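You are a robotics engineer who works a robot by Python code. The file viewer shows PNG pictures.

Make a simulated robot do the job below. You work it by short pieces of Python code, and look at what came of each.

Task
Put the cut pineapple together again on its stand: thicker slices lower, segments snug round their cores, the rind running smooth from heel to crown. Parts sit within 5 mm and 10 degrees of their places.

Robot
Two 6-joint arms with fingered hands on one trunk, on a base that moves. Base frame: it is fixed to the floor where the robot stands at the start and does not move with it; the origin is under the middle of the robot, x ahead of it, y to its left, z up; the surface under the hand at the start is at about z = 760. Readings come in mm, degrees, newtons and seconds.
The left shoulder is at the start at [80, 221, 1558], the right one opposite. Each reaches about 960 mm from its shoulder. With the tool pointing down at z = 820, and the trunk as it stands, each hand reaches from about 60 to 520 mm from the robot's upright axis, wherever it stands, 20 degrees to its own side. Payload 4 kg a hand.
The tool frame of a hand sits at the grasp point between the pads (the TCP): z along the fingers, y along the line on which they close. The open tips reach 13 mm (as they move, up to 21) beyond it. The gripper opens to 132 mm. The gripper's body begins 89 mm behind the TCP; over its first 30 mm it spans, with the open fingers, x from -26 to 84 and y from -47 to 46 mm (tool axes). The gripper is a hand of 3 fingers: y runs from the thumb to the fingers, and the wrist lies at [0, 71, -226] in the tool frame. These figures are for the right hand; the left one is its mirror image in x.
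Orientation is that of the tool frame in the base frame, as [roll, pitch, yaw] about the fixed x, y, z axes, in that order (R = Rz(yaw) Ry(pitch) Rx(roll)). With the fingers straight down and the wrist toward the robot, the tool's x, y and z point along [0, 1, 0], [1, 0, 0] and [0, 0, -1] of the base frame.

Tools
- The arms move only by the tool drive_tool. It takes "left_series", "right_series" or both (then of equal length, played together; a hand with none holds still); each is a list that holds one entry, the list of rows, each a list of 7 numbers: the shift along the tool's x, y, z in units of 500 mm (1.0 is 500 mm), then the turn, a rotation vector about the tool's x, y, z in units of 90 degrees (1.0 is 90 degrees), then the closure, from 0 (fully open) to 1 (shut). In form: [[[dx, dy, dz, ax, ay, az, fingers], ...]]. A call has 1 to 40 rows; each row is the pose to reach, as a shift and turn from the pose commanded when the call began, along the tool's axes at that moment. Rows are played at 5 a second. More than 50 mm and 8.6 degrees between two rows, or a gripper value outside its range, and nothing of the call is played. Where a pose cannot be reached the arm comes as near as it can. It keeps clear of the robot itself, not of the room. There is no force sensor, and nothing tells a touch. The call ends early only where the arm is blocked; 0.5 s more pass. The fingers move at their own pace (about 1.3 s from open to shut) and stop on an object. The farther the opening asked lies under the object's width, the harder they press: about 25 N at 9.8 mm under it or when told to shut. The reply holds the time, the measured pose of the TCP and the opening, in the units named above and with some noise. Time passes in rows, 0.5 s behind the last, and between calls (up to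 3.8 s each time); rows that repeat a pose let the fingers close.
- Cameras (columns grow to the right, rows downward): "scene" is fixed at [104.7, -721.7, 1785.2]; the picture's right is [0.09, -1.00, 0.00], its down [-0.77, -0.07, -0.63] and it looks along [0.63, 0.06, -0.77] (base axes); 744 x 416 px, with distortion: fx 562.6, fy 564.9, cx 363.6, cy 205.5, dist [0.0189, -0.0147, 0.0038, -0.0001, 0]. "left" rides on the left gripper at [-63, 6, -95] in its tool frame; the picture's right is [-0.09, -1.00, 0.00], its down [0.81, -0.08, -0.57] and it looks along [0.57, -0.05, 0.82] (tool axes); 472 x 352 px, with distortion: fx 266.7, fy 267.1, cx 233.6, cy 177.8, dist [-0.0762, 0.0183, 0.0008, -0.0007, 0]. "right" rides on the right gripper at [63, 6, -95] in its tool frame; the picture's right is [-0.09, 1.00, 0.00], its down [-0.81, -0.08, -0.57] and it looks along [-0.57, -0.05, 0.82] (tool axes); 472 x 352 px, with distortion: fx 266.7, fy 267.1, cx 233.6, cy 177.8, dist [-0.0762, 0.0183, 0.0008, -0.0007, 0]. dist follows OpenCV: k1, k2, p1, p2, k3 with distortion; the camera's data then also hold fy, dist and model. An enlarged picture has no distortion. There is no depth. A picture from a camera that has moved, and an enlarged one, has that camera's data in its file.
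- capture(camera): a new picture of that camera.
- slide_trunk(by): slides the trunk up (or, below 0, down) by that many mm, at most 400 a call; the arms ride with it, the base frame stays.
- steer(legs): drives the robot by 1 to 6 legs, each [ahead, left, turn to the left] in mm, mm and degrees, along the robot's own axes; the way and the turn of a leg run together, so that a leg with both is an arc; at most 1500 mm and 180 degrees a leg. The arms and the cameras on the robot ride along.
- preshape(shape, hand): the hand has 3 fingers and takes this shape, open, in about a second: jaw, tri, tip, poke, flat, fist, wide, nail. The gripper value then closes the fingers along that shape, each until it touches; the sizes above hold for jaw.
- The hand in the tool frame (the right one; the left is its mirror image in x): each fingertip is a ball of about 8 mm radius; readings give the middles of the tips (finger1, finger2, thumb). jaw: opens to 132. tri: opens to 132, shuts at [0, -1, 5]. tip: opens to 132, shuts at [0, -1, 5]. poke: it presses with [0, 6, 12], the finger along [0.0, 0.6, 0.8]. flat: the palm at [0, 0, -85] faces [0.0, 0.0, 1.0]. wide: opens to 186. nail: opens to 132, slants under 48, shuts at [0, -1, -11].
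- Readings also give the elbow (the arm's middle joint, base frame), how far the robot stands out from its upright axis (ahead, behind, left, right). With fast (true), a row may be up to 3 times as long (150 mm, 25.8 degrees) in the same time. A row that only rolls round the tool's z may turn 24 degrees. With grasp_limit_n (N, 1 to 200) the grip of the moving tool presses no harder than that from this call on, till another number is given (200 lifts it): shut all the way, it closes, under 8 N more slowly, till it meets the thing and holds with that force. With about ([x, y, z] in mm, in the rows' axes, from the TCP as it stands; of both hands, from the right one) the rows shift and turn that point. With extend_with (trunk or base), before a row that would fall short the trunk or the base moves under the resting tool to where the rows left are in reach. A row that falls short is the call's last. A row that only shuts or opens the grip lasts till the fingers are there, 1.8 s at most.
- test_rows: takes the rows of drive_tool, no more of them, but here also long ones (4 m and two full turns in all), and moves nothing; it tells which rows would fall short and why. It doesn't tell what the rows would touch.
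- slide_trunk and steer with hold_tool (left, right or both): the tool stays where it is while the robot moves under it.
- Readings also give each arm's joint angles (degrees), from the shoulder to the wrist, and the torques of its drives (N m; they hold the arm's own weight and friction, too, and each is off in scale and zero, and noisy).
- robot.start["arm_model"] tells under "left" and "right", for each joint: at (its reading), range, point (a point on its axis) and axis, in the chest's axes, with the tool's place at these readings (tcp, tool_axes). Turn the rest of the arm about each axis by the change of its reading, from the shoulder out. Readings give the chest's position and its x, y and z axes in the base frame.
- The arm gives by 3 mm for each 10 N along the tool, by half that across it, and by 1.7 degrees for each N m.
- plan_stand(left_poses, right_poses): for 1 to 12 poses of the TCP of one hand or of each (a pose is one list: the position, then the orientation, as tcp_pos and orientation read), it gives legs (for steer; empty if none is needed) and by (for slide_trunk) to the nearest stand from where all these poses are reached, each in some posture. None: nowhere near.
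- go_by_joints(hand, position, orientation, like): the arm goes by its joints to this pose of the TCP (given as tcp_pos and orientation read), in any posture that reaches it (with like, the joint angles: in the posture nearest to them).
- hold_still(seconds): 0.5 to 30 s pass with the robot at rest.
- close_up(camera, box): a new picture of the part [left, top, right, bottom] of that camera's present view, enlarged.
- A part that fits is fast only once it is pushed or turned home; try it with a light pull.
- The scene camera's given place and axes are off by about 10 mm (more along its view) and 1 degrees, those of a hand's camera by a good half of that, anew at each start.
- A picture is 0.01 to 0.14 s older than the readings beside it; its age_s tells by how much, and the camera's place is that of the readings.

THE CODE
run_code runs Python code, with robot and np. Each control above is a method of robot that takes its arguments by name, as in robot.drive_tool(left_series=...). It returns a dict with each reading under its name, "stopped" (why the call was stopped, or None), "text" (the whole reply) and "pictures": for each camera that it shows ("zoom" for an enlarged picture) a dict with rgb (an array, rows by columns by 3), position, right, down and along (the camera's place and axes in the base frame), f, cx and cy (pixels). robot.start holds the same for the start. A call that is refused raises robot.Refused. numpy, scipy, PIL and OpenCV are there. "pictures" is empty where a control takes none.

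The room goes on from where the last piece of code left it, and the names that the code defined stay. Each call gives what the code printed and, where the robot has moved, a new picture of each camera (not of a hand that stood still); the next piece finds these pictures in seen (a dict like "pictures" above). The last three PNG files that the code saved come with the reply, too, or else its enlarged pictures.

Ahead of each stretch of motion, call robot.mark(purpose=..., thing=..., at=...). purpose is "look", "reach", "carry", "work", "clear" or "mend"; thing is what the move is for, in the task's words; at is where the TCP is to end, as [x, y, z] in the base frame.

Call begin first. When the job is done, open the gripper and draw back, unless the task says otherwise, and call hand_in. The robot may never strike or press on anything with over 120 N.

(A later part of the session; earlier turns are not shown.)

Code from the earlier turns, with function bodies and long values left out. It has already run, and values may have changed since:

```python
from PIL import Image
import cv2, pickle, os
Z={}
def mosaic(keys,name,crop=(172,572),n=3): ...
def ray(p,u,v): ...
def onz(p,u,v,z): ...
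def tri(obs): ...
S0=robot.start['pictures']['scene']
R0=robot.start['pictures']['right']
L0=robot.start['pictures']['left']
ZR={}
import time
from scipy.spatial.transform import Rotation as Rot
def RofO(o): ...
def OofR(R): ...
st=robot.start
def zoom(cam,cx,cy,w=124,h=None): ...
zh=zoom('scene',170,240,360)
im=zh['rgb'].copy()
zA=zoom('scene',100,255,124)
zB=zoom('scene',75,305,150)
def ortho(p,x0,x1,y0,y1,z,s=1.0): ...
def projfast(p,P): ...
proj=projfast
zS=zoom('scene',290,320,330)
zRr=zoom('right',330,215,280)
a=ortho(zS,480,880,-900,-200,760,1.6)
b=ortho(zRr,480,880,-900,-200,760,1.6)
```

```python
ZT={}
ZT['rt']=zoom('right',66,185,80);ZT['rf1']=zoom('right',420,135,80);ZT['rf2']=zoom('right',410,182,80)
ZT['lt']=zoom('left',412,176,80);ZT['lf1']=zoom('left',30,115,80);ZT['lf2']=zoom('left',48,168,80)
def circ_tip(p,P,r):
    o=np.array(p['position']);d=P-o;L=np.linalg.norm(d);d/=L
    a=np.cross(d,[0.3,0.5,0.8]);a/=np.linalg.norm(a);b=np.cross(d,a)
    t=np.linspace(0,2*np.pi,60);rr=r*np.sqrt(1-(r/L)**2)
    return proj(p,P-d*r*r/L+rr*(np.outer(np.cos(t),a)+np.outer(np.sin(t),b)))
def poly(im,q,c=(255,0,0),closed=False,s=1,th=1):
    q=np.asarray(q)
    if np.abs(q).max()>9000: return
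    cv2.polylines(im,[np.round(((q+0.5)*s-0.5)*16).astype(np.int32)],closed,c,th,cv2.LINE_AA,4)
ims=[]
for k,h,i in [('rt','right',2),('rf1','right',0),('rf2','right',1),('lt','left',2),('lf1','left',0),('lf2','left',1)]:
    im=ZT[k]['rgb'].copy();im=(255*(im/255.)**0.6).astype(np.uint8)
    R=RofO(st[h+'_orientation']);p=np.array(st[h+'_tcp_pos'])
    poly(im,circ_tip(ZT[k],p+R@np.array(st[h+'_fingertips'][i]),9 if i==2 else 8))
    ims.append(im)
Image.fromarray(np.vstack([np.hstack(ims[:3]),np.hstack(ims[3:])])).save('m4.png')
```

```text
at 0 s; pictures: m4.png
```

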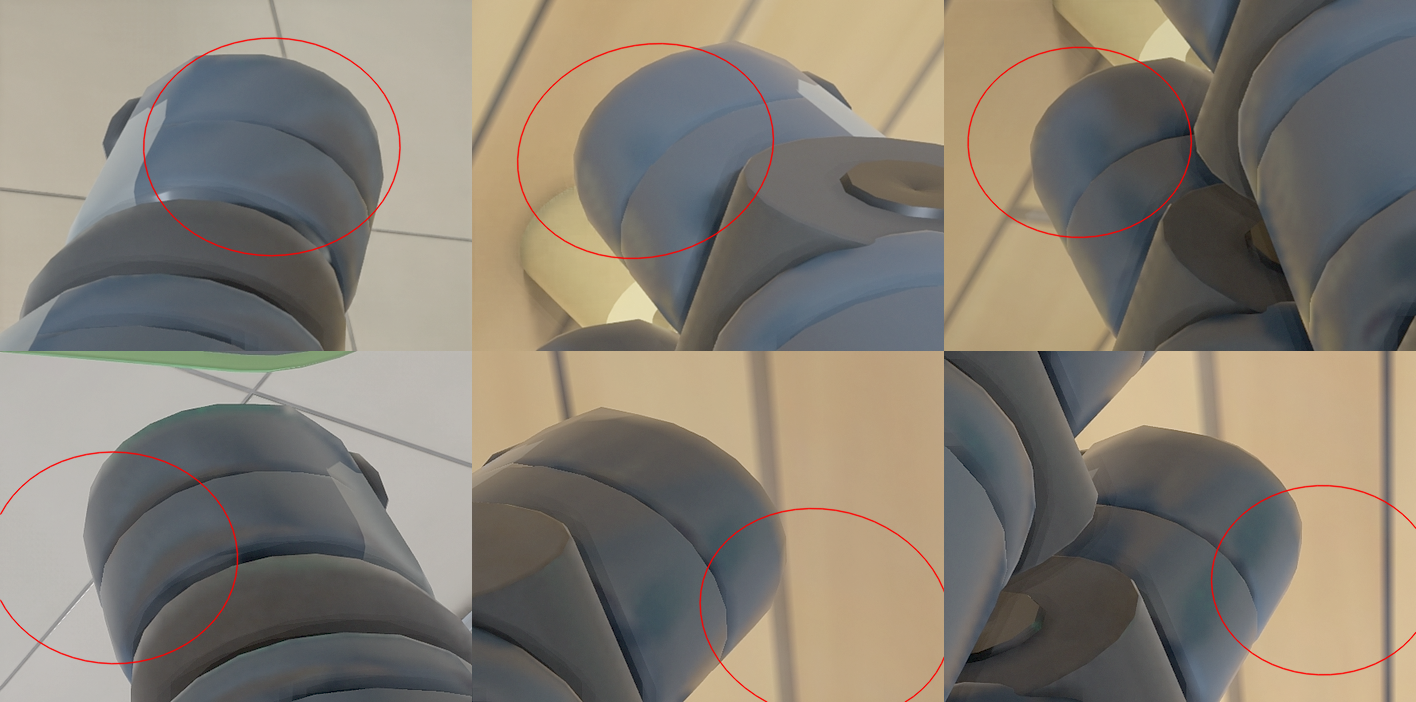

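```python
from scipy.optimize import least_squares
CAL={c:np.zeros(6) for c in ('scene','right','left')}
def corr(p,cam,cal=None):
    c=CAL[cam] if cal is None else cal
    M=np.stack([p['right'],p['down'],p['along']],1)
    U,_,Vt=np.linalg.svd(M);M=U@Vt
    M2=M@Rot.from_rotvec(np.radians(c[3:])).as_matrix()
    q=dict(p);q['position']=np.array(p['position'])+M@c[:3];q['right'],q['down'],q['along']=M2.T
    return q
OBS=[] # cam,pic,(u,v),name or xyz,sigma_mm
def meta(p): return {k:v for k,v in p.items() if k!='rgb'}
def addobs(cam,p,uv,name,sig=0.7):
    o,d=ray(p,*uv);M=np.stack([p['right'],p['down'],p['along']],1);U,_,Vt=np.linalg.svd(M);M=U@Vt
    OBS.append(dict(cam=cam,o=o,M=M,dc=M.T@d,name=name,sig=sig))
def tipw(r,h,i): return np.array(r[h+'_tcp_pos'])+RofO(r[h+'_orientation'])@np.array(r[h+'_fingertips'][i])
for k,h,i,uv in [('rt','right',2,(255,163)),('rf1','right',0,(233,153)),('rf2','right',1,(200,155)),('lt','left',2,(218,167)),('lf1','left',0,(177,173)),('lf2','left',1,(237,179))]:
    addobs(h,ZT[k],uv,tipw(st,h,i),0.8)
addobs('scene',zA,(863/1.5,256/1.5),tipw(st,'right',1),1);addobs('scene',zA,(755/1.5,251/1.5),tipw(st,'right',0),1);addobs('scene',zA,(106/1.5,268/1.5),tipw(st,'left',0),1)
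addobs('scene',zB,(731/1.5,(1054-626)/1.5),tipw(st,'right',2),1);addobs('scene',zB,(22/1.5,(1098-626)/1.5),tipw(st,'left',2),1.5)
def o2w(u,v): return np.array([880-v/1.6,-200-u/1.6,760])
for n,a,b in [('T1a',(266,368),(251,353)),('T1b',(258,430),(239,415)),('T2a',(294,241),(286,221)),('T2b',(284,302),(273,283)),('T3a',(822,280),(846,283)),('T3b',(812,340),(833,345)),('T4a',(796,408),(813,414)),('T4b',(786,468),(801,477)),('T5a',(769,536),(781,547)),('T5b',(759,597),(769,610)),('T6',(242,497),(221,482))]:
    addobs('scene',zS,proj(zS,o2w(*a))[0],n,0.8);addobs('right',zRr,proj(zRr,o2w(*b))[0],n,0.8)
for k,a,b in [('c3',(364,203),(237,204)),('heel',(371,204),(231,187)),('cap',(368,184),(259,236)),('c4',(375,199),(231,340))]:
    addobs('scene',Z[k],a,k,0.5);addobs('right',ZR[k],b,k,0.5)
PTS={};ZTAB=760.
def BA(verbose=True):
    global ZTAB
    cams=['scene','right','left']
    names=sorted({o['name'] for o in OBS if isinstance(o['name'],str)})
    O=np.array([o['o'] for o in OBS]);M=np.array([o['M'] for o in OBS]);D=np.array([o['dc'] for o in OBS]);S=np.array([o['sig'] for o in OBS]);CI=np.array([cams.index(o['cam']) for o in OBS])
    idx=np.array([names.index(o['name']) if isinstance(o['name'],str) else -1 for o in OBS]);FX=np.array([np.zeros(3) if isinstance(o['name'],str) else o['name'] for o in OBS])
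    isT=np.array([n.startswith('T') for n in names])
    def rays(c):
        Rc=Rot.from_rotvec(np.radians(c[:,3:])).as_matrix()
        return O+np.einsum('nij,nj->ni',M,c[CI,:3]),np.einsum('nij,njk,nk->ni',M,Rc[CI],D)
    def solvepts(c,zt):
        o,d=rays(c);Pm=(np.eye(3)-d[:,:,None]*d[:,None,:])/S[:,None,None]**2
        A=np.zeros((len(names),3,3));b=np.zeros((len(names),3));m=idx>=0
        np.add.at(A,idx[m],Pm[m]);np.add.at(b,idx[m],np.einsum('nij,nj->ni',Pm[m],o[m]))
        w=np.where(isT,1e4,1e-7);A[:,2,2]+=w;b[:,2]+=w*zt
        X=np.linalg.solve(A,b[...,None])[...,0]
        Q=np.where(m[:,None],X[idx],FX)-o
        return X,Q-d*np.sum(Q*d,1)[:,None]
    pri=np.array([[10,10,15,1,1,1],[6,6,10,.6,.6,.6],[6,6,10,.6,.6,.6]])
    def f(x):
        c=x[:18].reshape(3,6);X,E=solvepts(c,x[18])
        return np.r_[(E/S[:,None]).ravel(),(c/pri).ravel(),(x[18]-760)/8]
    s=least_squares(f,np.r_[np.concatenate([CAL[c] for c in cams]),ZTAB],loss='soft_l1',f_scale=2)
    c=s.x[:18].reshape(3,6);ZTAB=s.x[18];X,E=solvepts(c,ZTAB)
    sd=np.sqrt(np.diag(np.linalg.inv(s.jac.T@s.jac)))
    for i,k in enumerate(cams):
        CAL[k]=c[i]
        if verbose: print(k,np.round(c[i],2).tolist(),'sd',np.round(sd[6*i:6*i+6],2).tolist())
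    PTS.update(dict(zip(names,X)));e=np.linalg.norm(E,axis=1)
    if verbose: print('ztab %.1f +- %.1f'%(ZTAB,sd[18]),'rms %.2f'%np.sqrt((e**2).mean()),'worst',[(OBS[i]['cam'],OBS[i]['name'] if isinstance(OBS[i]['name'],str) else 'tip',int(i),round(e[i],1)) for i in np.argsort(-e)[:5]])
BA()
for k in ('c3','heel','cap','c4'): print(k,PTS[k])
```

```text
scene [-1.34, -1.48, -10.55, -0.1, -0.04, 1.96] sd [7.11, 5.42, 6.17, 0.24, 0.38, 0.26]
right [-2.01, 0.22, 5.41, 0.67, 0.06, -0.23] sd [0.99, 0.59, 0.81, 0.16, 0.29, 0.23]
left [1.32, 3.05, 15.46, -0.1, -0.0, -0.07] sd [1.65, 1.16, 0.83, 0.59, 0.57, 0.32]
ztab 760.2 +- 2.0 rms 0.45 worst [('scene', 'tip', 8, np.float64(1.7)), ('scene', 'tip', 6, np.float64(0.8)), ('scene', 'tip', 10, np.float64(0.7)), ('right', 'tip', 1, np.float64(0.7)), ('scene', 'T1a', 11, np.float64(0.7))]
c3 [ 645.3 -317.5  785.9]
heel [ 636.  -453.5  786.2]
cap [ 791.3 -495.4  779.6]
c4 [ 582.8 -781.5  782.1]
at 0 s; pictures: none, as the robot has not moved
```

```python
def tile(k,xy):
    order='ABCDEF' if k in 'ABCDEF' else 'GHIJKL';i=order.index(k)
    return (xy[0]-400*(i%3)+172,xy[1]-416*(i//3))
# it: inner top, ib: inner bottom, ot, ob ; side +1 = ccw from the bisector seen from above
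SP={
'A':{('it',1):(153,229),('ib',1):(153,277),('it',-1):(212,248),('ib',-1):(208,297),('ot',1):(86,166),('ob',1):(82,200),('ot',-1):(322,238),('ob',-1):(331,287)},
'B':{('it',1):(571,224),('ib',1):(566,260),('it',-1):(632,238),('ib',-1):(626,274),('ot',1):(518,187),('ob',1):(495,205),('ot',-1):(699,229),('ob',-1):(719,254)},
'F':{('it',1):(953,654),('ib',1):(949,702),('it',-1):(1017,672),('ib',-1):(1010,720),('ot',1):(866,590),('ob',1):(863,621),('ot',-1):(1131,652),('ob',-1):(1137,702)},
'L':{('it',1):(979,675),('ib',1):(953,717),('it',-1):(1056,688),('ib',-1):(1029,730),('ot',1):(860,594),('ob',1):(823,629),('ot',-1):(1170,650),('ob',-1):(1154,686)},
'E':{('it',-1):(574,544),('it',1):(638,550),('ot',-1):(458,586),('ot',1):(742,613)},
'H':{('it',-1):(577,121),('it',1):(646,129),('ot',-1):(456,166),('ot',1):(779,204),('ob',-1):(430,218)},
'K':{('it',-1):(555,541),('it',1):(622,532),('ot',-1):(456,621),('ot',1):(762,578),('ob',-1):(440,672)},
'C':{('it',-1):(990,140),('it',1):(1055,159),('ot',-1):(890,153),('ot',1):(1129,221),('ob',-1):(869,200),('ob',1):(1124,272)},
'G':{('it',-1):(185,135),('it',1):(252,151),('ot',-1):(86,159),('ot',1):(340,214),('ob',-1):(64,203)},
'I':{('it',-1):(994,131),('it',1):(1057,153),('ot',-1):(888,143),('ot',1):(1117,224),('ob',1):(1123,274)},
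'D':{('it',-1):(198,565),('it',1):(261,593),('ot',-1):(126,564),('ot',1):(311,647),('ob',-1):(79,599),('ob',1):(314,705)},
'J':{('it',-1):(257,574),('it',1):(265,629),('ot',-1):(210,524),('ot',1):(232,688),('ob',1):(215,746),('ib',-1):(252,611),('ib',1):(259,666)}}
ZTRAY=763.
SEG={}
def fitseg(k):
    p=corr(Z[k],'scene');c0=onz(p,372,208,780)
    def pts(x):
        ax,ay,yaw,h,ri,rt,rb,ha=x;o=[]
        for (t,s) in SP[k]:
            r=ri if t[0]=='i' else (rt if t[1]=='t' else rb);a=np.radians(yaw+s*ha)
            o.append([ax+r*np.cos(a),ay+r*np.sin(a),ZTRAY+(h if t[1]=='t' else 0)])
        return np.array(o)
    uv=np.array([tile(k,v) for v in SP[k].values()])
    def f(x): return np.r_[(proj(p,pts(x))-uv).ravel(),(x[3]-28)*0.02,(x[6]-x[5])*0.02,(x[7]-60)*0.2]
    s=min((least_squares(f,[c0[0],c0[1],y0,28,13,60,60,60]) for y0 in (0,90,180,270)),key=lambda s:s.cost+(1e6 if s.x[5]<0 else 0))
    return s.x,np.sqrt(2*s.cost/len(uv))
for k in 'EHKAFLCGIBDJ':
    x,e=fitseg(k);SEG[k]=x;print(k,x,'err %.1f'%e)
```

```text
E [ 932.3 -709.6  175.9   28.    14.5   63.7   63.7   58.2] err 0.4
H [  828.9 -1142.9   174.4    32.5    13.8    63.7    65.1    58.9] err 0.7
K [ 774.7 -939.   192.1   31.6   14.1   63.7   65.9   58.5] err 0.7
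A [ 949.  -743.2  -21.2   28.8   14.    57.1   62.6   59.7] err 2.2
F [ 854.3 -850.5  343.5   28.5   13.9   57.6   62.3   60. ] err 4.2
L [  657.2 -1112.4    -8.6    29.2    14.2    57.8    63.1    58.8] err 1.1
C [  954.2 -1024.    161.4    26.9    14.6    53.1    57.6    58.6] err 1.3
G [ 857.1 -997.9  167.2   26.3   14.2   52.9   57.    58.8] err 0.5
I [ 825.2 -685.   159.5   26.6   14.7   53.2   57.4   58.1] err 0.9
B [ 932.2 -869.5  346.    20.6   13.8   40.8   51.6   60. ] err 1.4
D [  903.6 -1174.8   149.9    21.7    14.     40.8    52.5    58.5] err 0.9
J [ 769.6 -828.  -264.2   23.6   13.6   40.7   51.2   58.4] err 0.7
at 0 s; pictures: none, as the robot has not moved
```

```python
def circle3(c,r,n=72):
    t=np.linspace(0,2*np.pi,n);return np.array(c)+r*np.stack([np.cos(t),np.sin(t),0*t],1)
def t3(k,xy):
    i=['c1','c2','c3','c4','heel','cap','crown','stand','spike'].index(k);return (xy[0]-460*(i%3)+142,xy[1]-416*(i//3))
CORE={}
ims=[]
for k,top,bot,wd in [('c1',(228.5,189),261,61),('c2',(683,198.5),280,72),('c3',(1142,203),273,78),('c4',(233.5,615),682,82)]:
    p=corr(Z[k],'scene');uv=t3(k,top);vb=t3(k,(0,bot))[1]
    def f(x):
        T=onz(p,*uv,760+x[0]);q=proj(p,circle3(T,x[1],360));b=proj(p,circle3([T[0],T[1],760],x[1],360))
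        return [np.ptp(q[:,0])-wd,b[:,1].max()-vb]
    x=least_squares(f,[28,13]).x;T=onz(p,*uv,760+x[0]);CORE[k]=(T,x[1]);print(k,T,x)
    im=cv2.resize(Z[k]['rgb'],None,fx=3,fy=3,interpolation=cv2.INTER_CUBIC)
    for c,r in ((T,x[1]),([T[0],T[1],760],x[1]),(T,4.2)): poly(im,proj(p,circle3(c,r)),s=3)
    u,v=int(uv[0]*3),int(uv[1]*3);ims.append(im[v-130:v+270,u-150:u+200])
Image.fromarray(np.hstack(ims)).save('m4.png')
p=corr(Z['stand'],'scene');p2=corr(Z['spike'],'scene')
for hs in (14,16,18,20):
    B=onz(p,*t3('stand',(689,1030)),760+hs)
    zz=least_squares(lambda z:proj(p2,[B[0],B[1],z[0]])[0]-t3('spike',(1113,911)),[950]);print(hs,B,zz.x,zz.fun)
B=onz(p,*t3('stand',(689,1030)),776)
im=Z['stand']['rgb'].copy()
for c,r in ((B,80),([B[0],B[1],760],80),(B,3)): poly(im,proj(p,circle3(c,r)))
p=corr(Z['heel'],'scene');im2=Z['heel']['rgb'].copy();H=onz(p,371,204,786);poly(im2,proj(p,circle3(H,64)));poly(im2,proj(p,circle3(H,4.2)))
p=corr(Z['cap'],'scene');im3=Z['cap']['rgb'].copy();C=onz(p,368,184,780);poly(im3,proj(p,circle3(C,20)));poly(im3,proj(p,circle3(C-[0,0,20],40.5)))
p=corr(Z['crown'],'scene');im4=Z['crown']['rgb'].copy();K=onz(p,*t3('crown',(272,1132)),760);print('crown',K)
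for z_ in (0,20,60,100): poly(im4,proj(p,circle3(K+[0,0,z_],19)))
Image.fromarray(np.vstack([np.hstack([im,im2]),np.hstack([im3,im4])])).save('m5.png')
```

```text
c1 [1139.7 -357.4  790.4] [30.4 13.1]
c2 [ 784.9 -318.5  793.6] [33.6 13. ]
c3 [ 645.5 -317.1  784.9] [24.9 13.1]
c4 [ 583.1 -781.6  781.4] [21.4 13.1]
14 [1013.6 -285.8  774. ] [957.] [ 0.7 -0.2]
16 [1011.9 -286.7  776. ] [958.7] [ 0.7 -0.2]
18 [1010.1 -287.5  778. ] [960.3] [ 0.7 -0.2]
20 [1008.3 -288.4  780. ] [962.] [ 0.7 -0.2]
crown [981.1 -87.4 760. ]
at 0 s; pictures: m4.png, m5.png
```

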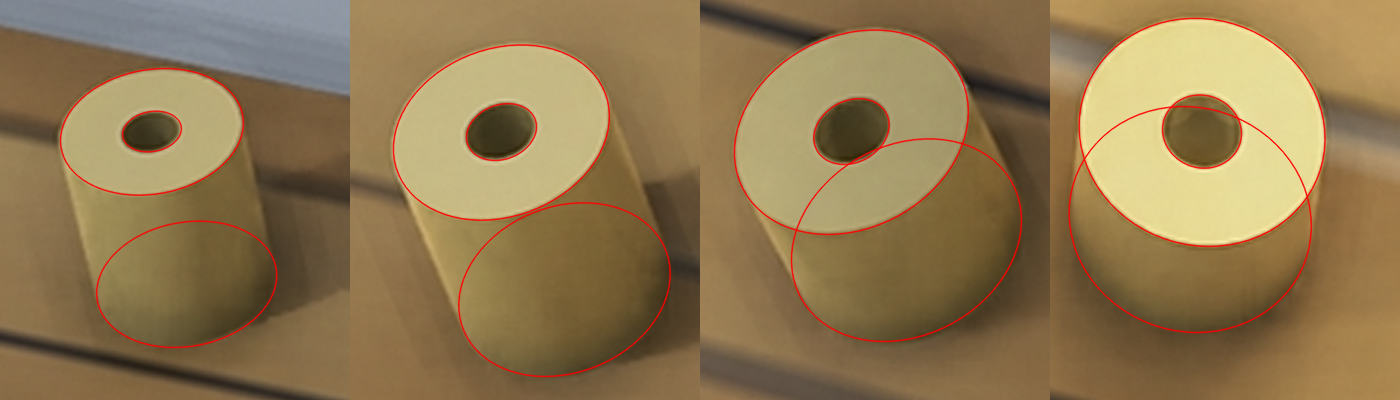

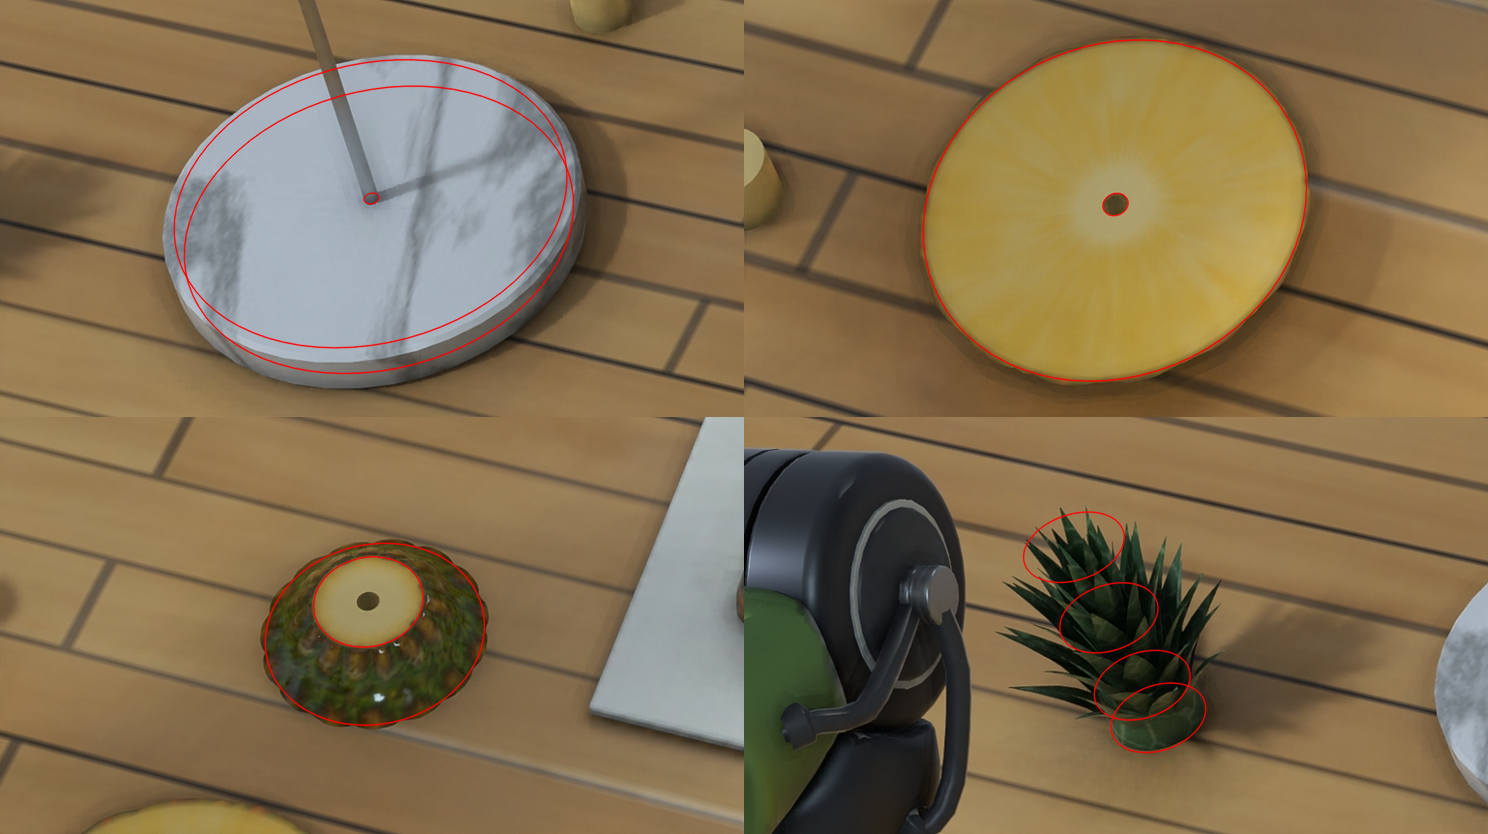

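```python
LAY={1:'EHK',2:'AFL',3:'CGI',4:'BDJ'}
HT={1:32.5,2:29.3,3:26,4:22.3}
SP_h={k:HT[l] for l in LAY for k in LAY[l]}
def fitseg2(k):
    p=corr(Z[k],'scene');h=SP_h[k];x0=SEG[k]
    keys=[q for q in SP[k] if q[0][1]=='t']
    W=np.array([onz(p,*tile(k,SP[k][q]),ZTRAY+h)[:2] for q in keys])
    def f(x):
        o=[]
        for (t,s) in keys:
            r=13.6 if t[0]=='i' else x[3];a=np.radians(x[2]+s*x[4]) if t[0]=='o' else np.radians(x[2]+s*x[5])
            o.append([x[0]+r*np.cos(a),x[1]+r*np.sin(a)])
        return (np.array(o)-W).ravel()
    s=least_squares(f,[x0[0],x0[1],x0[2],x0[5],59,59]);return s.x,W
rows=[]
for l in LAY:
    r=[]
    for k in LAY[l]:
        x,W=fitseg2(k);print(k,x,'chord',round(np.linalg.norm(W[[i for i,q in enumerate([q for q in SP[k] if q[0][1]=='t']) if q[0]=='ot'][0]]-W[[i for i,q in enumerate([q for q in SP[k] if q[0][1]=='t']) if q[0]=='ot'][1]]),1))
        SEG[k][:3]=x[:3];SEG[k][3]=SP_h[k]
        p=corr(Z[k],'scene');a=np.radians(x[2]);b=np.array([np.cos(a),np.sin(a),0]);t=np.array([-np.sin(a),np.cos(a),0])
        B,T=np.meshgrid(np.arange(-2,72,1/3.5),np.arange(-64,64,1/3.5),indexing='ij')
        P=np.array([x[0],x[1],ZTRAY+SP_h[k]])+B[...,None]*b+T[...,None]*t
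        q=proj(p,P.reshape(-1,3)).reshape(B.shape+(2,)).astype(np.float32)
        im=cv2.remap(p['rgb'],q[...,0],q[...,1],cv2.INTER_CUBIC);cv2.putText(im,k,(5,25),0,0.9,(255,0,0),2);r.append(im)
    rows.append(np.hstack(r))
Image.fromarray(np.vstack(rows)).save('m4.png')
```

```text
E [ 926.7 -709.5  175.9   62.5   59.6   64.8] chord 107.9
H [  828.6 -1142.8   174.4    63.6    59.1    60.4] chord 109.2
K [ 773.1 -938.9  192.1   63.2   59.2   62.1] chord 108.5
A [ 950.  -743.8  -19.8   56.    61.6   64.9] chord 98.6
F [ 854.9 -850.4  345.7   56.9   61.8   63.2] chord 100.2
L [  658.3 -1112.5    -9.     57.1    59.9    63. ] chord 98.7
C [  952.9 -1023.5   161.1    52.1    60.7    66.6] chord 90.8
G [ 856.3 -997.7  167.2   52.4   59.8   62.9] chord 90.6
I [ 823.3 -684.1  159.5   51.9   60.5   67. ] chord 90.4
B [ 931.8 -869.2  345.4   40.2   62.2   61. ] chord 71.0
D [  902.6 -1174.1   149.7    40.5    59.2    61.1] chord 69.6
J [ 770.5 -828.1 -264.1   40.7   58.3   58.7] chord 69.2
at 0 s; pictures: m4.png
```

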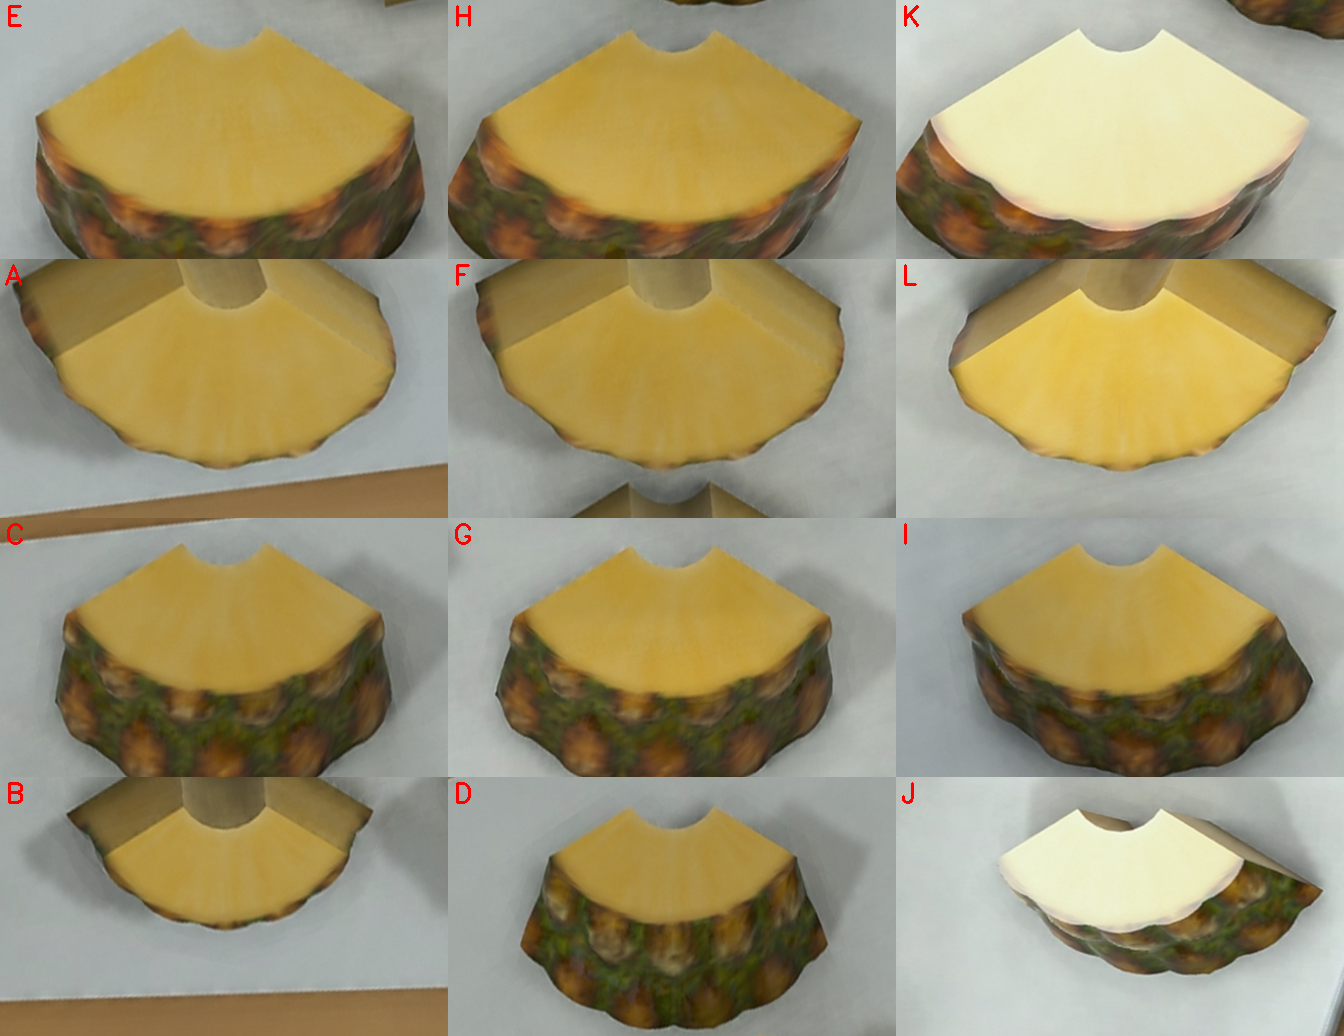

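```python
zs=zoom('scene',400,70,200);zl=zoom('left',370,110,200);zl2=zoom('left',200,130,260);zr2=zoom('right',80,50,160)
Image.fromarray(zs['rgb']).save('a.png')
Image.fromarray(np.hstack([zl['rgb'][:350],zl2['rgb'][:350],zr2['rgb'][:350]])).save('b.png')
Sc=corr(S0,'scene')
Image.fromarray(ortho(Sc,380,1350,-1400,250,760,0.8)).save('c.png')
```

```text
at 0 s; pictures: a.png, b.png, c.png
```

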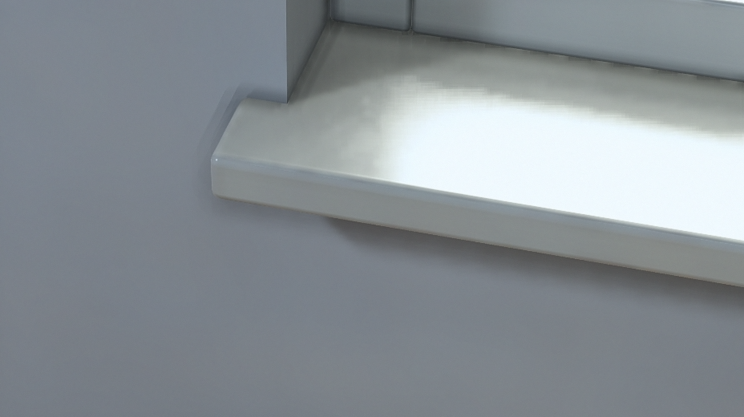

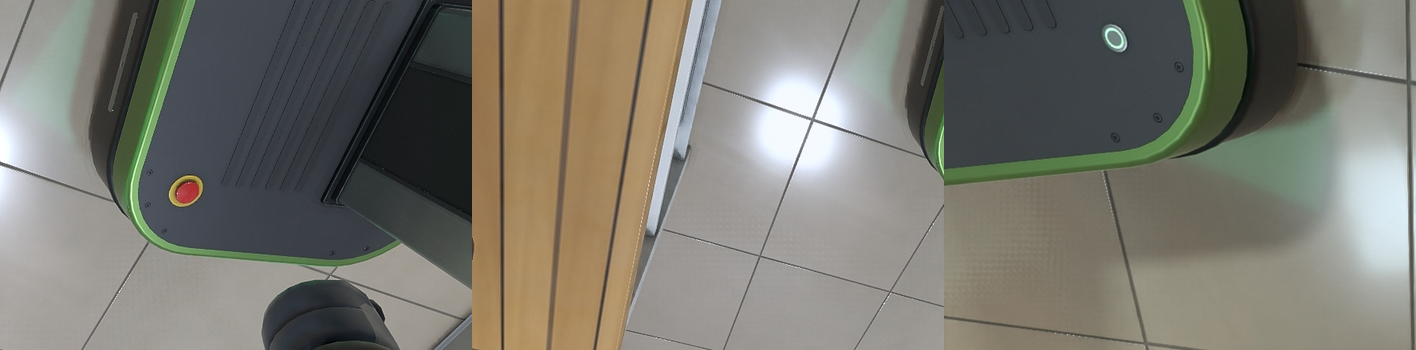

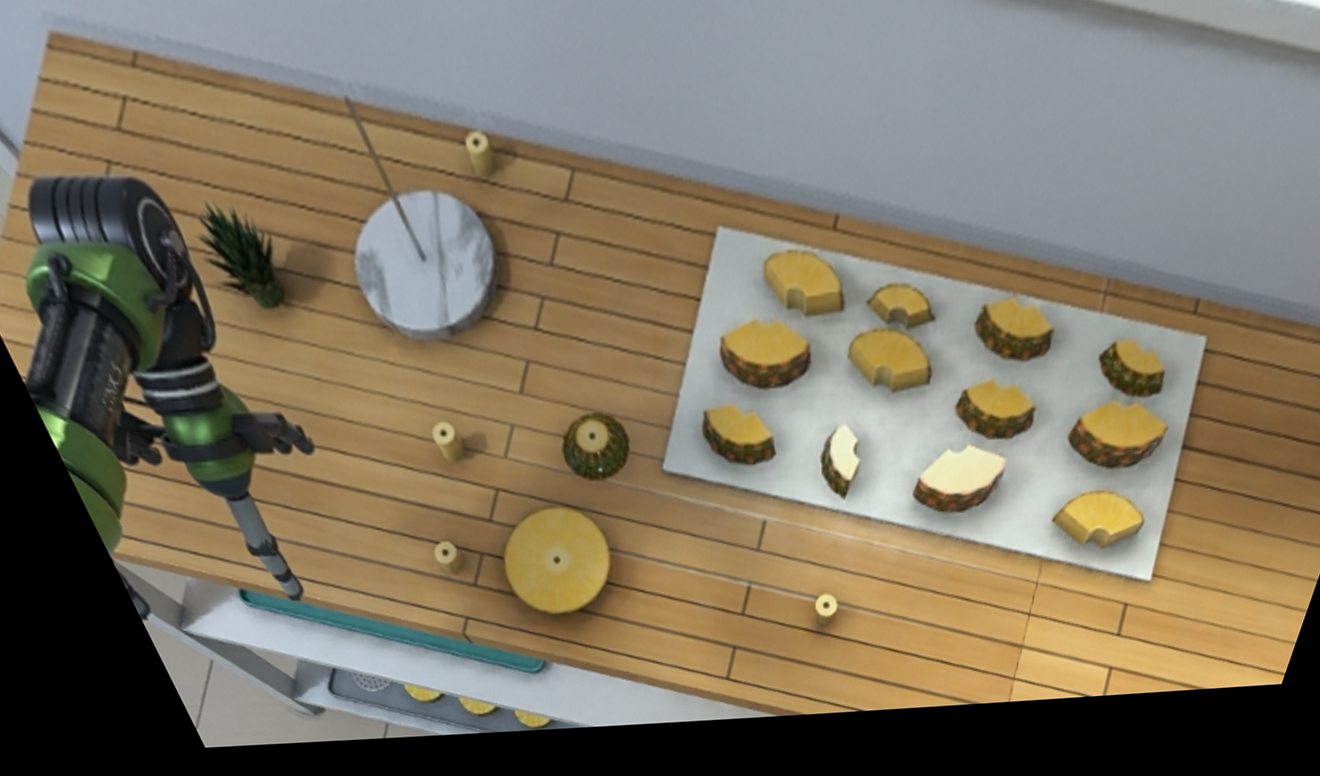

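```python
def c2w(u,v): return np.array([1350-v/0.8,250-u/0.8])
a,b=c2w(50,31),c2w(1320,326);d=(a-b)/np.linalg.norm(a-b);print('back edge dir',np.degrees(np.arctan2(d[1],d[0])))
a2,b2=c2w(120,552),c2w(800,710);d2=(a2-b2)/np.linalg.norm(a2-b2);print('front',np.degrees(np.arctan2(d2[1],d2[0])))
PHI=np.degrees(np.arctan2(d[1],d[0]))-90
NV=np.array([np.cos(np.radians(PHI)),np.sin(np.radians(PHI)),0]);MV=np.array([-NV[1],NV[0],0]);UP=np.array([0,0,1.])
def nm(P): P=np.array(P,float);return np.array([P[:2]@NV[:2],P[:2]@MV[:2]]+list(P[2:]))
def xy(n,m,z=0): return n*NV+m*MV+z*UP
print('PHI',PHI,'back',nm(a),nm(b),'front',nm(a2),nm(b2))
nw=nm(a)[0]
p=corr(zs,'scene');o,dd=ray(p,246,98);P=o+dd*(nw-o@NV)/(dd@NV);print('sill at wall',nm(P));print('sill front',nm(onz(p,213,157,P[2])))
o,dd=ray(p,213,195);nf=nm(onz(p,213,157,P[2]))[0];print('sill bottom',nm(o+dd*(nf-o@NV)/(dd@NV)))
pl=corr(zl,'left');pr=corr(zr2,'right')
for z_ in (50,150,250):
    print(z_,[onz(pl,u,v,z_)[:2] for u,v in [(90,130),(113,10),(130,200),(250,259),(322,200),(435,5)]],[onz(pr,u,v,z_)[:2] for u,v in [(325,30),(303,30),(100,172),(290,125)]])
p2=corr(zl2,'left');print('leg foot',nm(onz(p2,217,150,0)),nm(onz(p2,190,150,760)))
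for k in CORE: print(k,nm(CORE[k][0]))
for k in SEG: print(k,nm(SEG[k][:2]),round((SEG[k][2]-PHI+180)%360-180))
print('stand',nm(B if B.shape==(3,) else [1011.9,-286.7]),'crown',nm(K),'heel',nm(H),'cap',nm(C))
# arm model
AM=st['arm_model'];JI=[0,1,3,4,5,6]
class Arm:
    def __init__(s,h):
        m=AM[h];s.at=np.array(m['at'])[JI];s.rg=np.array(m['range'])[JI];s.pt=np.array(m['point'])[JI];s.ax=np.array(m['axis'])[JI]
        s.ax/=np.linalg.norm(s.ax,axis=1)[:,None];s.tcp=np.array(m['tcp']);R=np.array(m['tool_axes']).T;U,_,V=np.linalg.svd(R);s.R=U@V
    def fk(s,q,full=False):
        R=np.eye(3);t=np.zeros(3);P=[];A=[]
        for i in range(6):
            P.append(R@s.pt[i]+t);A.append(R@s.ax[i])
            Ri=cv2.Rodrigues(s.ax[i]*np.radians(q[i]-s.at[i]))[0]
            t=t+R@(s.pt[i]-Ri@s.pt[i]);R=R@Ri
        return (R@s.tcp+t,R@s.R,np.array(P),np.array(A)) if full else (R@s.tcp+t,R@s.R)
    def ik(s,p,R,q0,it=40,clip=True):
        q=np.array(q0,float)
        for _ in range(it):
            p0,R0_,P,A=s.fk(q,True);e=np.r_[p-p0,200*cv2.Rodrigues(R@R0_.T)[0][:,0]]
            if np.abs(e).max()<0.05: break
            J=np.vstack([np.cross(A,p0-P).T,200*A.T]);dq=np.degrees(np.linalg.solve(J.T@J+30*np.eye(6),J.T@e))
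            q=q+dq*min(1,25/np.abs(dq).max())
            if clip: q=np.clip(q,s.rg[:,0],s.rg[:,1])
        return q,np.linalg.norm(e)
    def margin(s,q): return np.minimum(q-s.rg[:,0],s.rg[:,1]-q)
ARM={h:Arm(h) for h in ('left','right')}
print(ARM['right'].fk(ARM['right'].at)[0]+st['chest position'])
```

```text
back edge dir 76.92303808008056
front 76.91926120796775
PHI -13.076961919919441 back [1234.8  479.3] [ 1234.8 -1150.4] front [620.3 246.7] [ 620.2 -625.9]
sill at wall [1234.8 -372.7 1095. ]
sill front [1177.1 -371.  1095. ]
sill bottom [1177.1 -370.2 1069.4]
50 [array([243. , 112.8]), array([255.3, -68.6]), array([135.6, 230.5]), array([-138.2,  328.4]), array([-219.6,  197.3]), array([-236.9, -121.8])] [array([ 208.7, -134.6]), array([ 183.5, -132.3]), array([-130.2, -254.6]), array([ 131. , -224.7])]
150 [array([274.4,  87.1]), array([285.5, -76.5]), array([177.6, 193.3]), array([-69.4, 281.6]), array([-142.7,  163.4]), array([-158.4, -124.4])] [array([ 249. , -137.4]), array([ 226.4, -135.4]), array([ -55.4, -245.2]), array([ 179.2, -218.3])]
250 [array([305.9,  61.5]), array([315.8, -84.3]), array([219.6, 156.1]), array([ -0.5, 234.8]), array([-65.9, 129.5]), array([ -79.8, -127. ])] [array([ 289.3, -140.2]), array([ 269.2, -138.4]), array([  19.4, -235.8]), array([ 227.4, -212. ])]
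leg foot [632.1 444.    0. ] [614.7 122.1 760. ]
c1 [1191.   -90.3  790.4]
c2 [ 836.6 -132.7  793.6]
c3 [ 700.5 -162.8  784.9]
c4 [ 744.8 -629.4  781.4]
E [1063.2 -481.4] -171
H [1065.7 -925.7] -172
K [ 965.5 -739.7] -155
A [1093.7 -509.6] -7
F [1025.2 -634.9] -1
L [ 893.  -934.7] 4
C [1159.7 -781.4] 174
G [1059.8 -778.1] -180
I [ 956.7 -480.1] 173
B [1104.3 -635.8] -1
D [1144.8 -939.4] 163
J [ 937.9 -632.3] 109
stand [1050.5  -50.3] crown [975.4 136.9 760. ] heel [ 722.  -297.7  786. ] cap [ 882.5 -303.7  780. ]
[ 599.2 -221.8  946.7]
at 0 s; pictures: none, as the robot has not moved
```

```python
Rr=RofO(st['right_orientation']);pr_=np.array(st['right_tcp_pos'])
def ontool(p,u,v,x,R=Rr,t=pr_):
    o,d=ray(p,u,v);o=R.T@(o-t);d=R.T@d;return o+d*(x-o[0])/d[0]
a=corr(zA,'scene');b=corr(zB,'scene')
print('thumb',[ontool(b,u/1.5,(v-626)/1.5,0) for u,v in [(640,680),(665,880),(706,995),(731,1054)]])
print('thumb mid joint side',ontool(b,712/1.5,(882-626)/1.5,-11.5))
print('finger2 joints (outer side x=-21)',[ontool(a,u/1.5,v/1.5,-21) for u,v in [(790,165),(860,212)]],ontool(a,863/1.5,256/1.5,-12))
for x in (-42,-47,-52): print('block',x,[ontool(a,u/1.5,v/1.5,x) for u,v in [(655,122),(720,225),(692,285),(632,185)]])
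r=corr(R0,'right')
print('right cam: thumb joint',ontool(r,15,258,11.5),'f1 joint',ontool(r,455,136,21),'f2 joint',ontool(r,420,195,-3))
print('ring back',ontool(a,300/1.5,270/1.5,0),'cam box',[ontool(a,u/1.5,v/1.5,x) for u,v,x in [(60,80,70),(80,240,70),(150,140,55)]])
```

```text
thumb [array([  0. , -33.7, -87.9]), array([  0. , -60.6, -48.8]), array([  0. , -70.9, -15.8]), array([  0. , -75.5,   3.3])]
thumb mid joint side [-11.5 -61.3 -50.2]
finger2 joints (outer side x=-21) [array([-21. ,  57.3, -50.4]), array([-21. ,  68. , -19.7])] [-12.   72.9   3.5]
block -42 [array([ -42. ,    8.4, -131.8]), array([-42. ,   8.8, -99.8]), array([ -42. ,   -5.2, -100.7]), array([ -42. ,   -4.5, -130.6])]
block -47 [array([ -47. ,    2.8, -139.7]), array([ -47. ,    3.1, -108. ]), array([ -47. ,  -10.6, -108.9]), array([ -47. ,  -10. , -138.5])]
block -52 [array([ -52. ,   -2.8, -147.6]), array([ -52. ,   -2.5, -116.3]), array([ -52. ,  -16.1, -117.2]), array([ -52. ,  -15.5, -146.4])]
right cam: thumb joint [ 11.5 -56.9 -47.7] f1 joint [ 21.   67.9 -18.8] f2 joint [ -3.   65.3 -17. ]
ring back [   0.   -34.9 -144.8] cam box [array([  70. ,   12.7, -130.8]), array([  70. ,   -5.1, -106.4]), array([  55. ,    6.9, -121.6])]
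at 0 s; pictures: none, as the robot has not moved
```

```python
def Rz(a): return Rot.from_euler('z',a,degrees=True).as_matrix()
def Rtool(lam,th):
    # lam: table-frame azimuth of tool x ; th: lean of the hand toward that side
    a=np.radians(lam+PHI);b=np.array([np.cos(a),np.sin(a),0]);t=np.radians(th)
    x=b*np.cos(t)-UP*np.sin(t);z=-b*np.sin(t)-UP*np.cos(t)
    return np.stack([x,np.cross(z,x),z],1)
def dirv(lam): a=np.radians(lam+PHI);return np.array([np.cos(a),np.sin(a),0])
def chest_of(n,m,hd,z): 
    R=Rz(hd+PHI);return xy(n,m,z)+R@np.array([5.5,-1.8,0]),R
def ik_an(h,p,R,ch):
    # analytic seed for the elbow-up, J6<0 posture
    A=ARM[h];pc=ch[1].T@(p-ch[0]);Rc=ch[1].T@R
    w=pc+Rc@(A.R.T@(A.pt[4]-A.tcp));s=A.pt[1];d=w-s;az=np.degrees(np.arctan2(d[1],d[0]))
    L=np.linalg.norm(d)
    if L>716: return None,L
    best=None
    for j7 in (-120,0,120):
        q,e=A.ik(pc,Rc,[-az if h=='right' else az,65,35,0,-70,j7],clip=False)
        if e<0.5:
            q[3]=(q[3]+180)%360-180;q[5]=(q[5]+180)%360-180
            if q[4]>0: q[4]=-q[4];q[3]=(q[3]+360)%360-180;q[5]=(q[5]+360)%360-180
            return q,L
    return None,L
def base_n(hd,gap=40):
    t=np.radians(abs(hd));return 620-gap-(190*np.cos(t)+145*np.sin(t)+100)
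SPK=np.array([1011.9,-286.7,0.])
poses={'heel':(H*[1,1,0]+[0,0,780],Rtool(160,33)),'c1':(CORE['c1'][0]-[0,0,8],Rtool(160,33)),'thr_hi':(SPK+[0,0,1000],Rtool(160,33)),'thr_lo':(SPK+[0,0,795],Rtool(160,33))}
for b in (30,150,270,-42,78,198): poses['pl%d'%b]=(SPK+dirv(b)*40+[0,0,830],Rtool(b,10))
for k in 'EHKFLCGIDJ':
    b=SEG[k][2]-PHI;poses[k]=(np.r_[SEG[k][:2],785]+dirv(b)*38,Rtool(b,10))
b=SEG['A'][2]-PHI-60;poses['A']=(np.r_[SEG['A'][:2],785]+dirv(b)*34+dirv(b+90)*25,Rtool(b,10))
t0=time.time()
for hd in (30,55):
  for cz in (1200,1320):
    n=base_n(hd);off=nm(Rz(hd+PHI)@[80,-221,0]);print('hd',hd,'cz',cz,'n',round(n),'shoulder off',off[:2])
    for k,(p,R) in poses.items():
        s=''
        for ms in range(-1100,300,100):
            q,L=ik_an('right',p,R,chest_of(n,ms-off[1],hd,cz))
            s+='.' if q is None else ('#' if ARM['right'].margin(q).min()>4 and L<705 else str(JI[ARM['right'].margin(q).argmin()]+1))
        print('  %-7s'%k,s)
print(time.time()-t0)
```

```text
hd 30 cz 1200 n 243 shoulder off [ 179.8 -151.4]
  heel    ...666666#####
  c1      ...........4..
  thr_hi  .......66666##
  thr_lo  ........6#####
  pl30    ..............
  pl150   ........66666#
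  pl270   ......###777##
  pl-42   .......######.
  pl78    ..............
  pl198   .......#######
  E       ...########...
  H       #######.......
  K       ##########....
  F       ...664........
  L       666666........
  C       ...###........
  G       6#######......
  I       ..666666####4.
  D       .6##4.........
  J       ..66666666....
  A       ...7###4......
hd 30 cz 1320 n 243 shoulder off [ 179.8 -151.4]
  heel    ....6666######
  c1      ..............
  thr_hi  ........666###
  thr_lo  .........#####
  pl30    ..............
  pl150   .........666##
  pl270   .......##777##
  pl-42   ........4##4..
  pl78    ..............
  pl198   .......6######
  E       ....######4...
  H       ######........
  K       #########.....
  F       ..............
  L       ##666.........
  C       ..............
  G       .######4......
  I       ...#6#######..
  D       ..............
  J       ...666666.....
  A       ..............
hd 55 cz 1200 n 252 shoulder off [226.9 -61.2]
  heel    ...66666644111
  c1      .........#####
  thr_hi  .......666666#
  thr_lo  .......666####
  pl30    .........4466.
  pl150   ........666666
  pl270   .....#####77##
  pl-42   ......########
  pl78    .........66666
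  pl198   ......#666####
  E       ..666#######..
  H       6######1......
  K       66#######1....
  F       .4###66.......
  L       666666........
  C       .6#####1......
  G       666######.....
  I       ..666666####1.
  D       66####........
  J       .666666666#...
  A       ..777####.....
hd 55 cz 1320 n 252 shoulder off [226.9 -61.2]
  heel    ....6666###111
  c1      ...........4..
  thr_hi  .......6666###
  thr_lo  ........######
  pl30    ..............
  pl150   ........6666##
  pl270   ......###777##
  pl-42   .......######.
  pl78    ...........66.
  pl198   .......#######
  E       ...########...
  H       #######.......
  K       #########1....
  F       ...###........
  L       ##6666........
  C       ..4###4.......
  G       6#######......
  I       ...666######..
  D       .####.........
  J       ..6666666#....
  A       ...7###1......
0.635974645614624
at 0 s; pictures: none, as the robot has not moved
```

```python
poses={'heel200':(H*[1,1,0]+[0,0,780],Rtool(200,33)),'heel140':(H*[1,1,0]+[0,0,780],Rtool(140,33)),'c1':(CORE['c1'][0]-[0,0,8],Rtool(180,33)),'thr_hi':(SPK+[0,0,1000],Rtool(150,33)),'thr_lo':(SPK+[0,0,795],Rtool(150,33))}
for b in (-30,0,30,60,90,120,150,180,210,240,270,300): poses['pl%d'%b]=(SPK+dirv(b)*40+[0,0,850],Rtool(b,8))
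for k in 'EHKFLCGIDJ':
    b=SEG[k][2]-PHI;poses[k]=(np.r_[SEG[k][:2],785]+dirv(b)*38,Rtool(b,10))
b=SEG['A'][2]-PHI-60;poses['A']=(np.r_[SEG['A'][:2],785]+dirv(b)*34+dirv(b+90)*25,Rtool(b,10))
def table(poses,hd,czs,n,ms_=range(-1200,250,75)):
    off=nm(Rz(hd+PHI)@[80,-221,0]);print('hd',hd,'cz',czs,'n',round(n),'shoulder off',off[:2],'m from',ms_)
    for k,(p,R) in poses.items():
        s=''
        for cz in czs:
            for ms in ms_:
                q,L=ik_an('right',p,R,chest_of(n,ms-off[1],hd,cz))
                s+='.' if q is None else ('#' if ARM['right'].margin(q).min()>3 and L<708 else str(JI[ARM['right'].margin(q).argmin()]+1))
            s+=' | '
        print('  %-7s'%k,s)
table(poses,85,(1290,1360,1430,1500),320)
```

```text
hd 85 cz (1290, 1360, 1430, 1500) n 320 shoulder off [227.1  60.4] m from range(-1200, 250, 75)
  heel200 ....#666666##1111111 | .....#6666###1111111 | ......#######1111111 | ......4######111111. | 
  heel140 ......66666666#11111 | ......6666666##11111 | .......666666##11111 | ........#666###11111 | 
  c1      ...........########1 | ............#######1 | ..............####1. | .................... | 
  thr_hi  ..........66666666#1 | ..........6666666##1 | ...........66666###1 | ...........6666####1 | 
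  thr_lo  ...........6666####1 | ............66#####1 | .............######1 | ..............6####1 | 
  pl-30   .........########111 | .........7#######111 | ..........#######11. | ............#####1.. | 
  pl0     ..........#####66661 | ...........#######1. | ............######.. | .................... | 
  pl30    ...........##6666666 | ............##66666. | .............6###6.. | .................... | 
  pl60    ............46666666 | .............6666666 | ..............6666.. | .................... | 
  pl90    ............66666666 | .............6666666 | ..............666666 | ................6... | 
  pl120   ...........666666666 | ............66666666 | .............666666# | ..............#6#### | 
  pl150   ...........666666661 | ...........6666666#1 | ............6666###1 | .............######1 | 
  pl180   ..........666666###1 | ..........#666#####1 | ...........########1 | ............#######1 | 
  pl210   .........#########11 | .........#########11 | ..........########11 | ...........#######11 | 
  pl240   ........#########111 | .........########111 | .........########111 | ..........#######171 | 
  pl270   ........######777111 | ........######77#111 | .........#####77#111 | ..........####77#111 | 
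  pl300   ........##777####111 | .........7777####111 | .........777#####111 | ..........77#####11. | 
  E       ....#########11111.. | .....########1111... | ......#######111.... | .......######11..... | 
  H       #######11111........ | #######1111......... | #######111.......... | .######11........... | 
  K       #########111111..... | ########111111...... | .#######11111....... | ..######11111....... | 
  F       ..4######611........ | ...4######1......... | .....####........... | .................... | 
  L       ###6666611.......... | ####66111........... | #####111............ | #####11............. | 
  C       ..########11........ | ...#######1......... | .....####1.......... | .................... | 
  G       6666#####11111...... | .########1111....... | ..#######111........ | ...4#####11......... | 
  I       ....666666###111111. | ....66666####11111.. | .....########1111... | ......#######111.... | 
  D       #66#####11.......... | .#######1........... | ...####1............ | .................... | 
  J       ...6666666666111.... | ...666666666111..... | ....6666666111...... | ......#####11....... | 
  A       ...7777####111...... | ....777####11....... | ......#####1........ | .................... |
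at 0 s; pictures: none, as the robot has not moved
```

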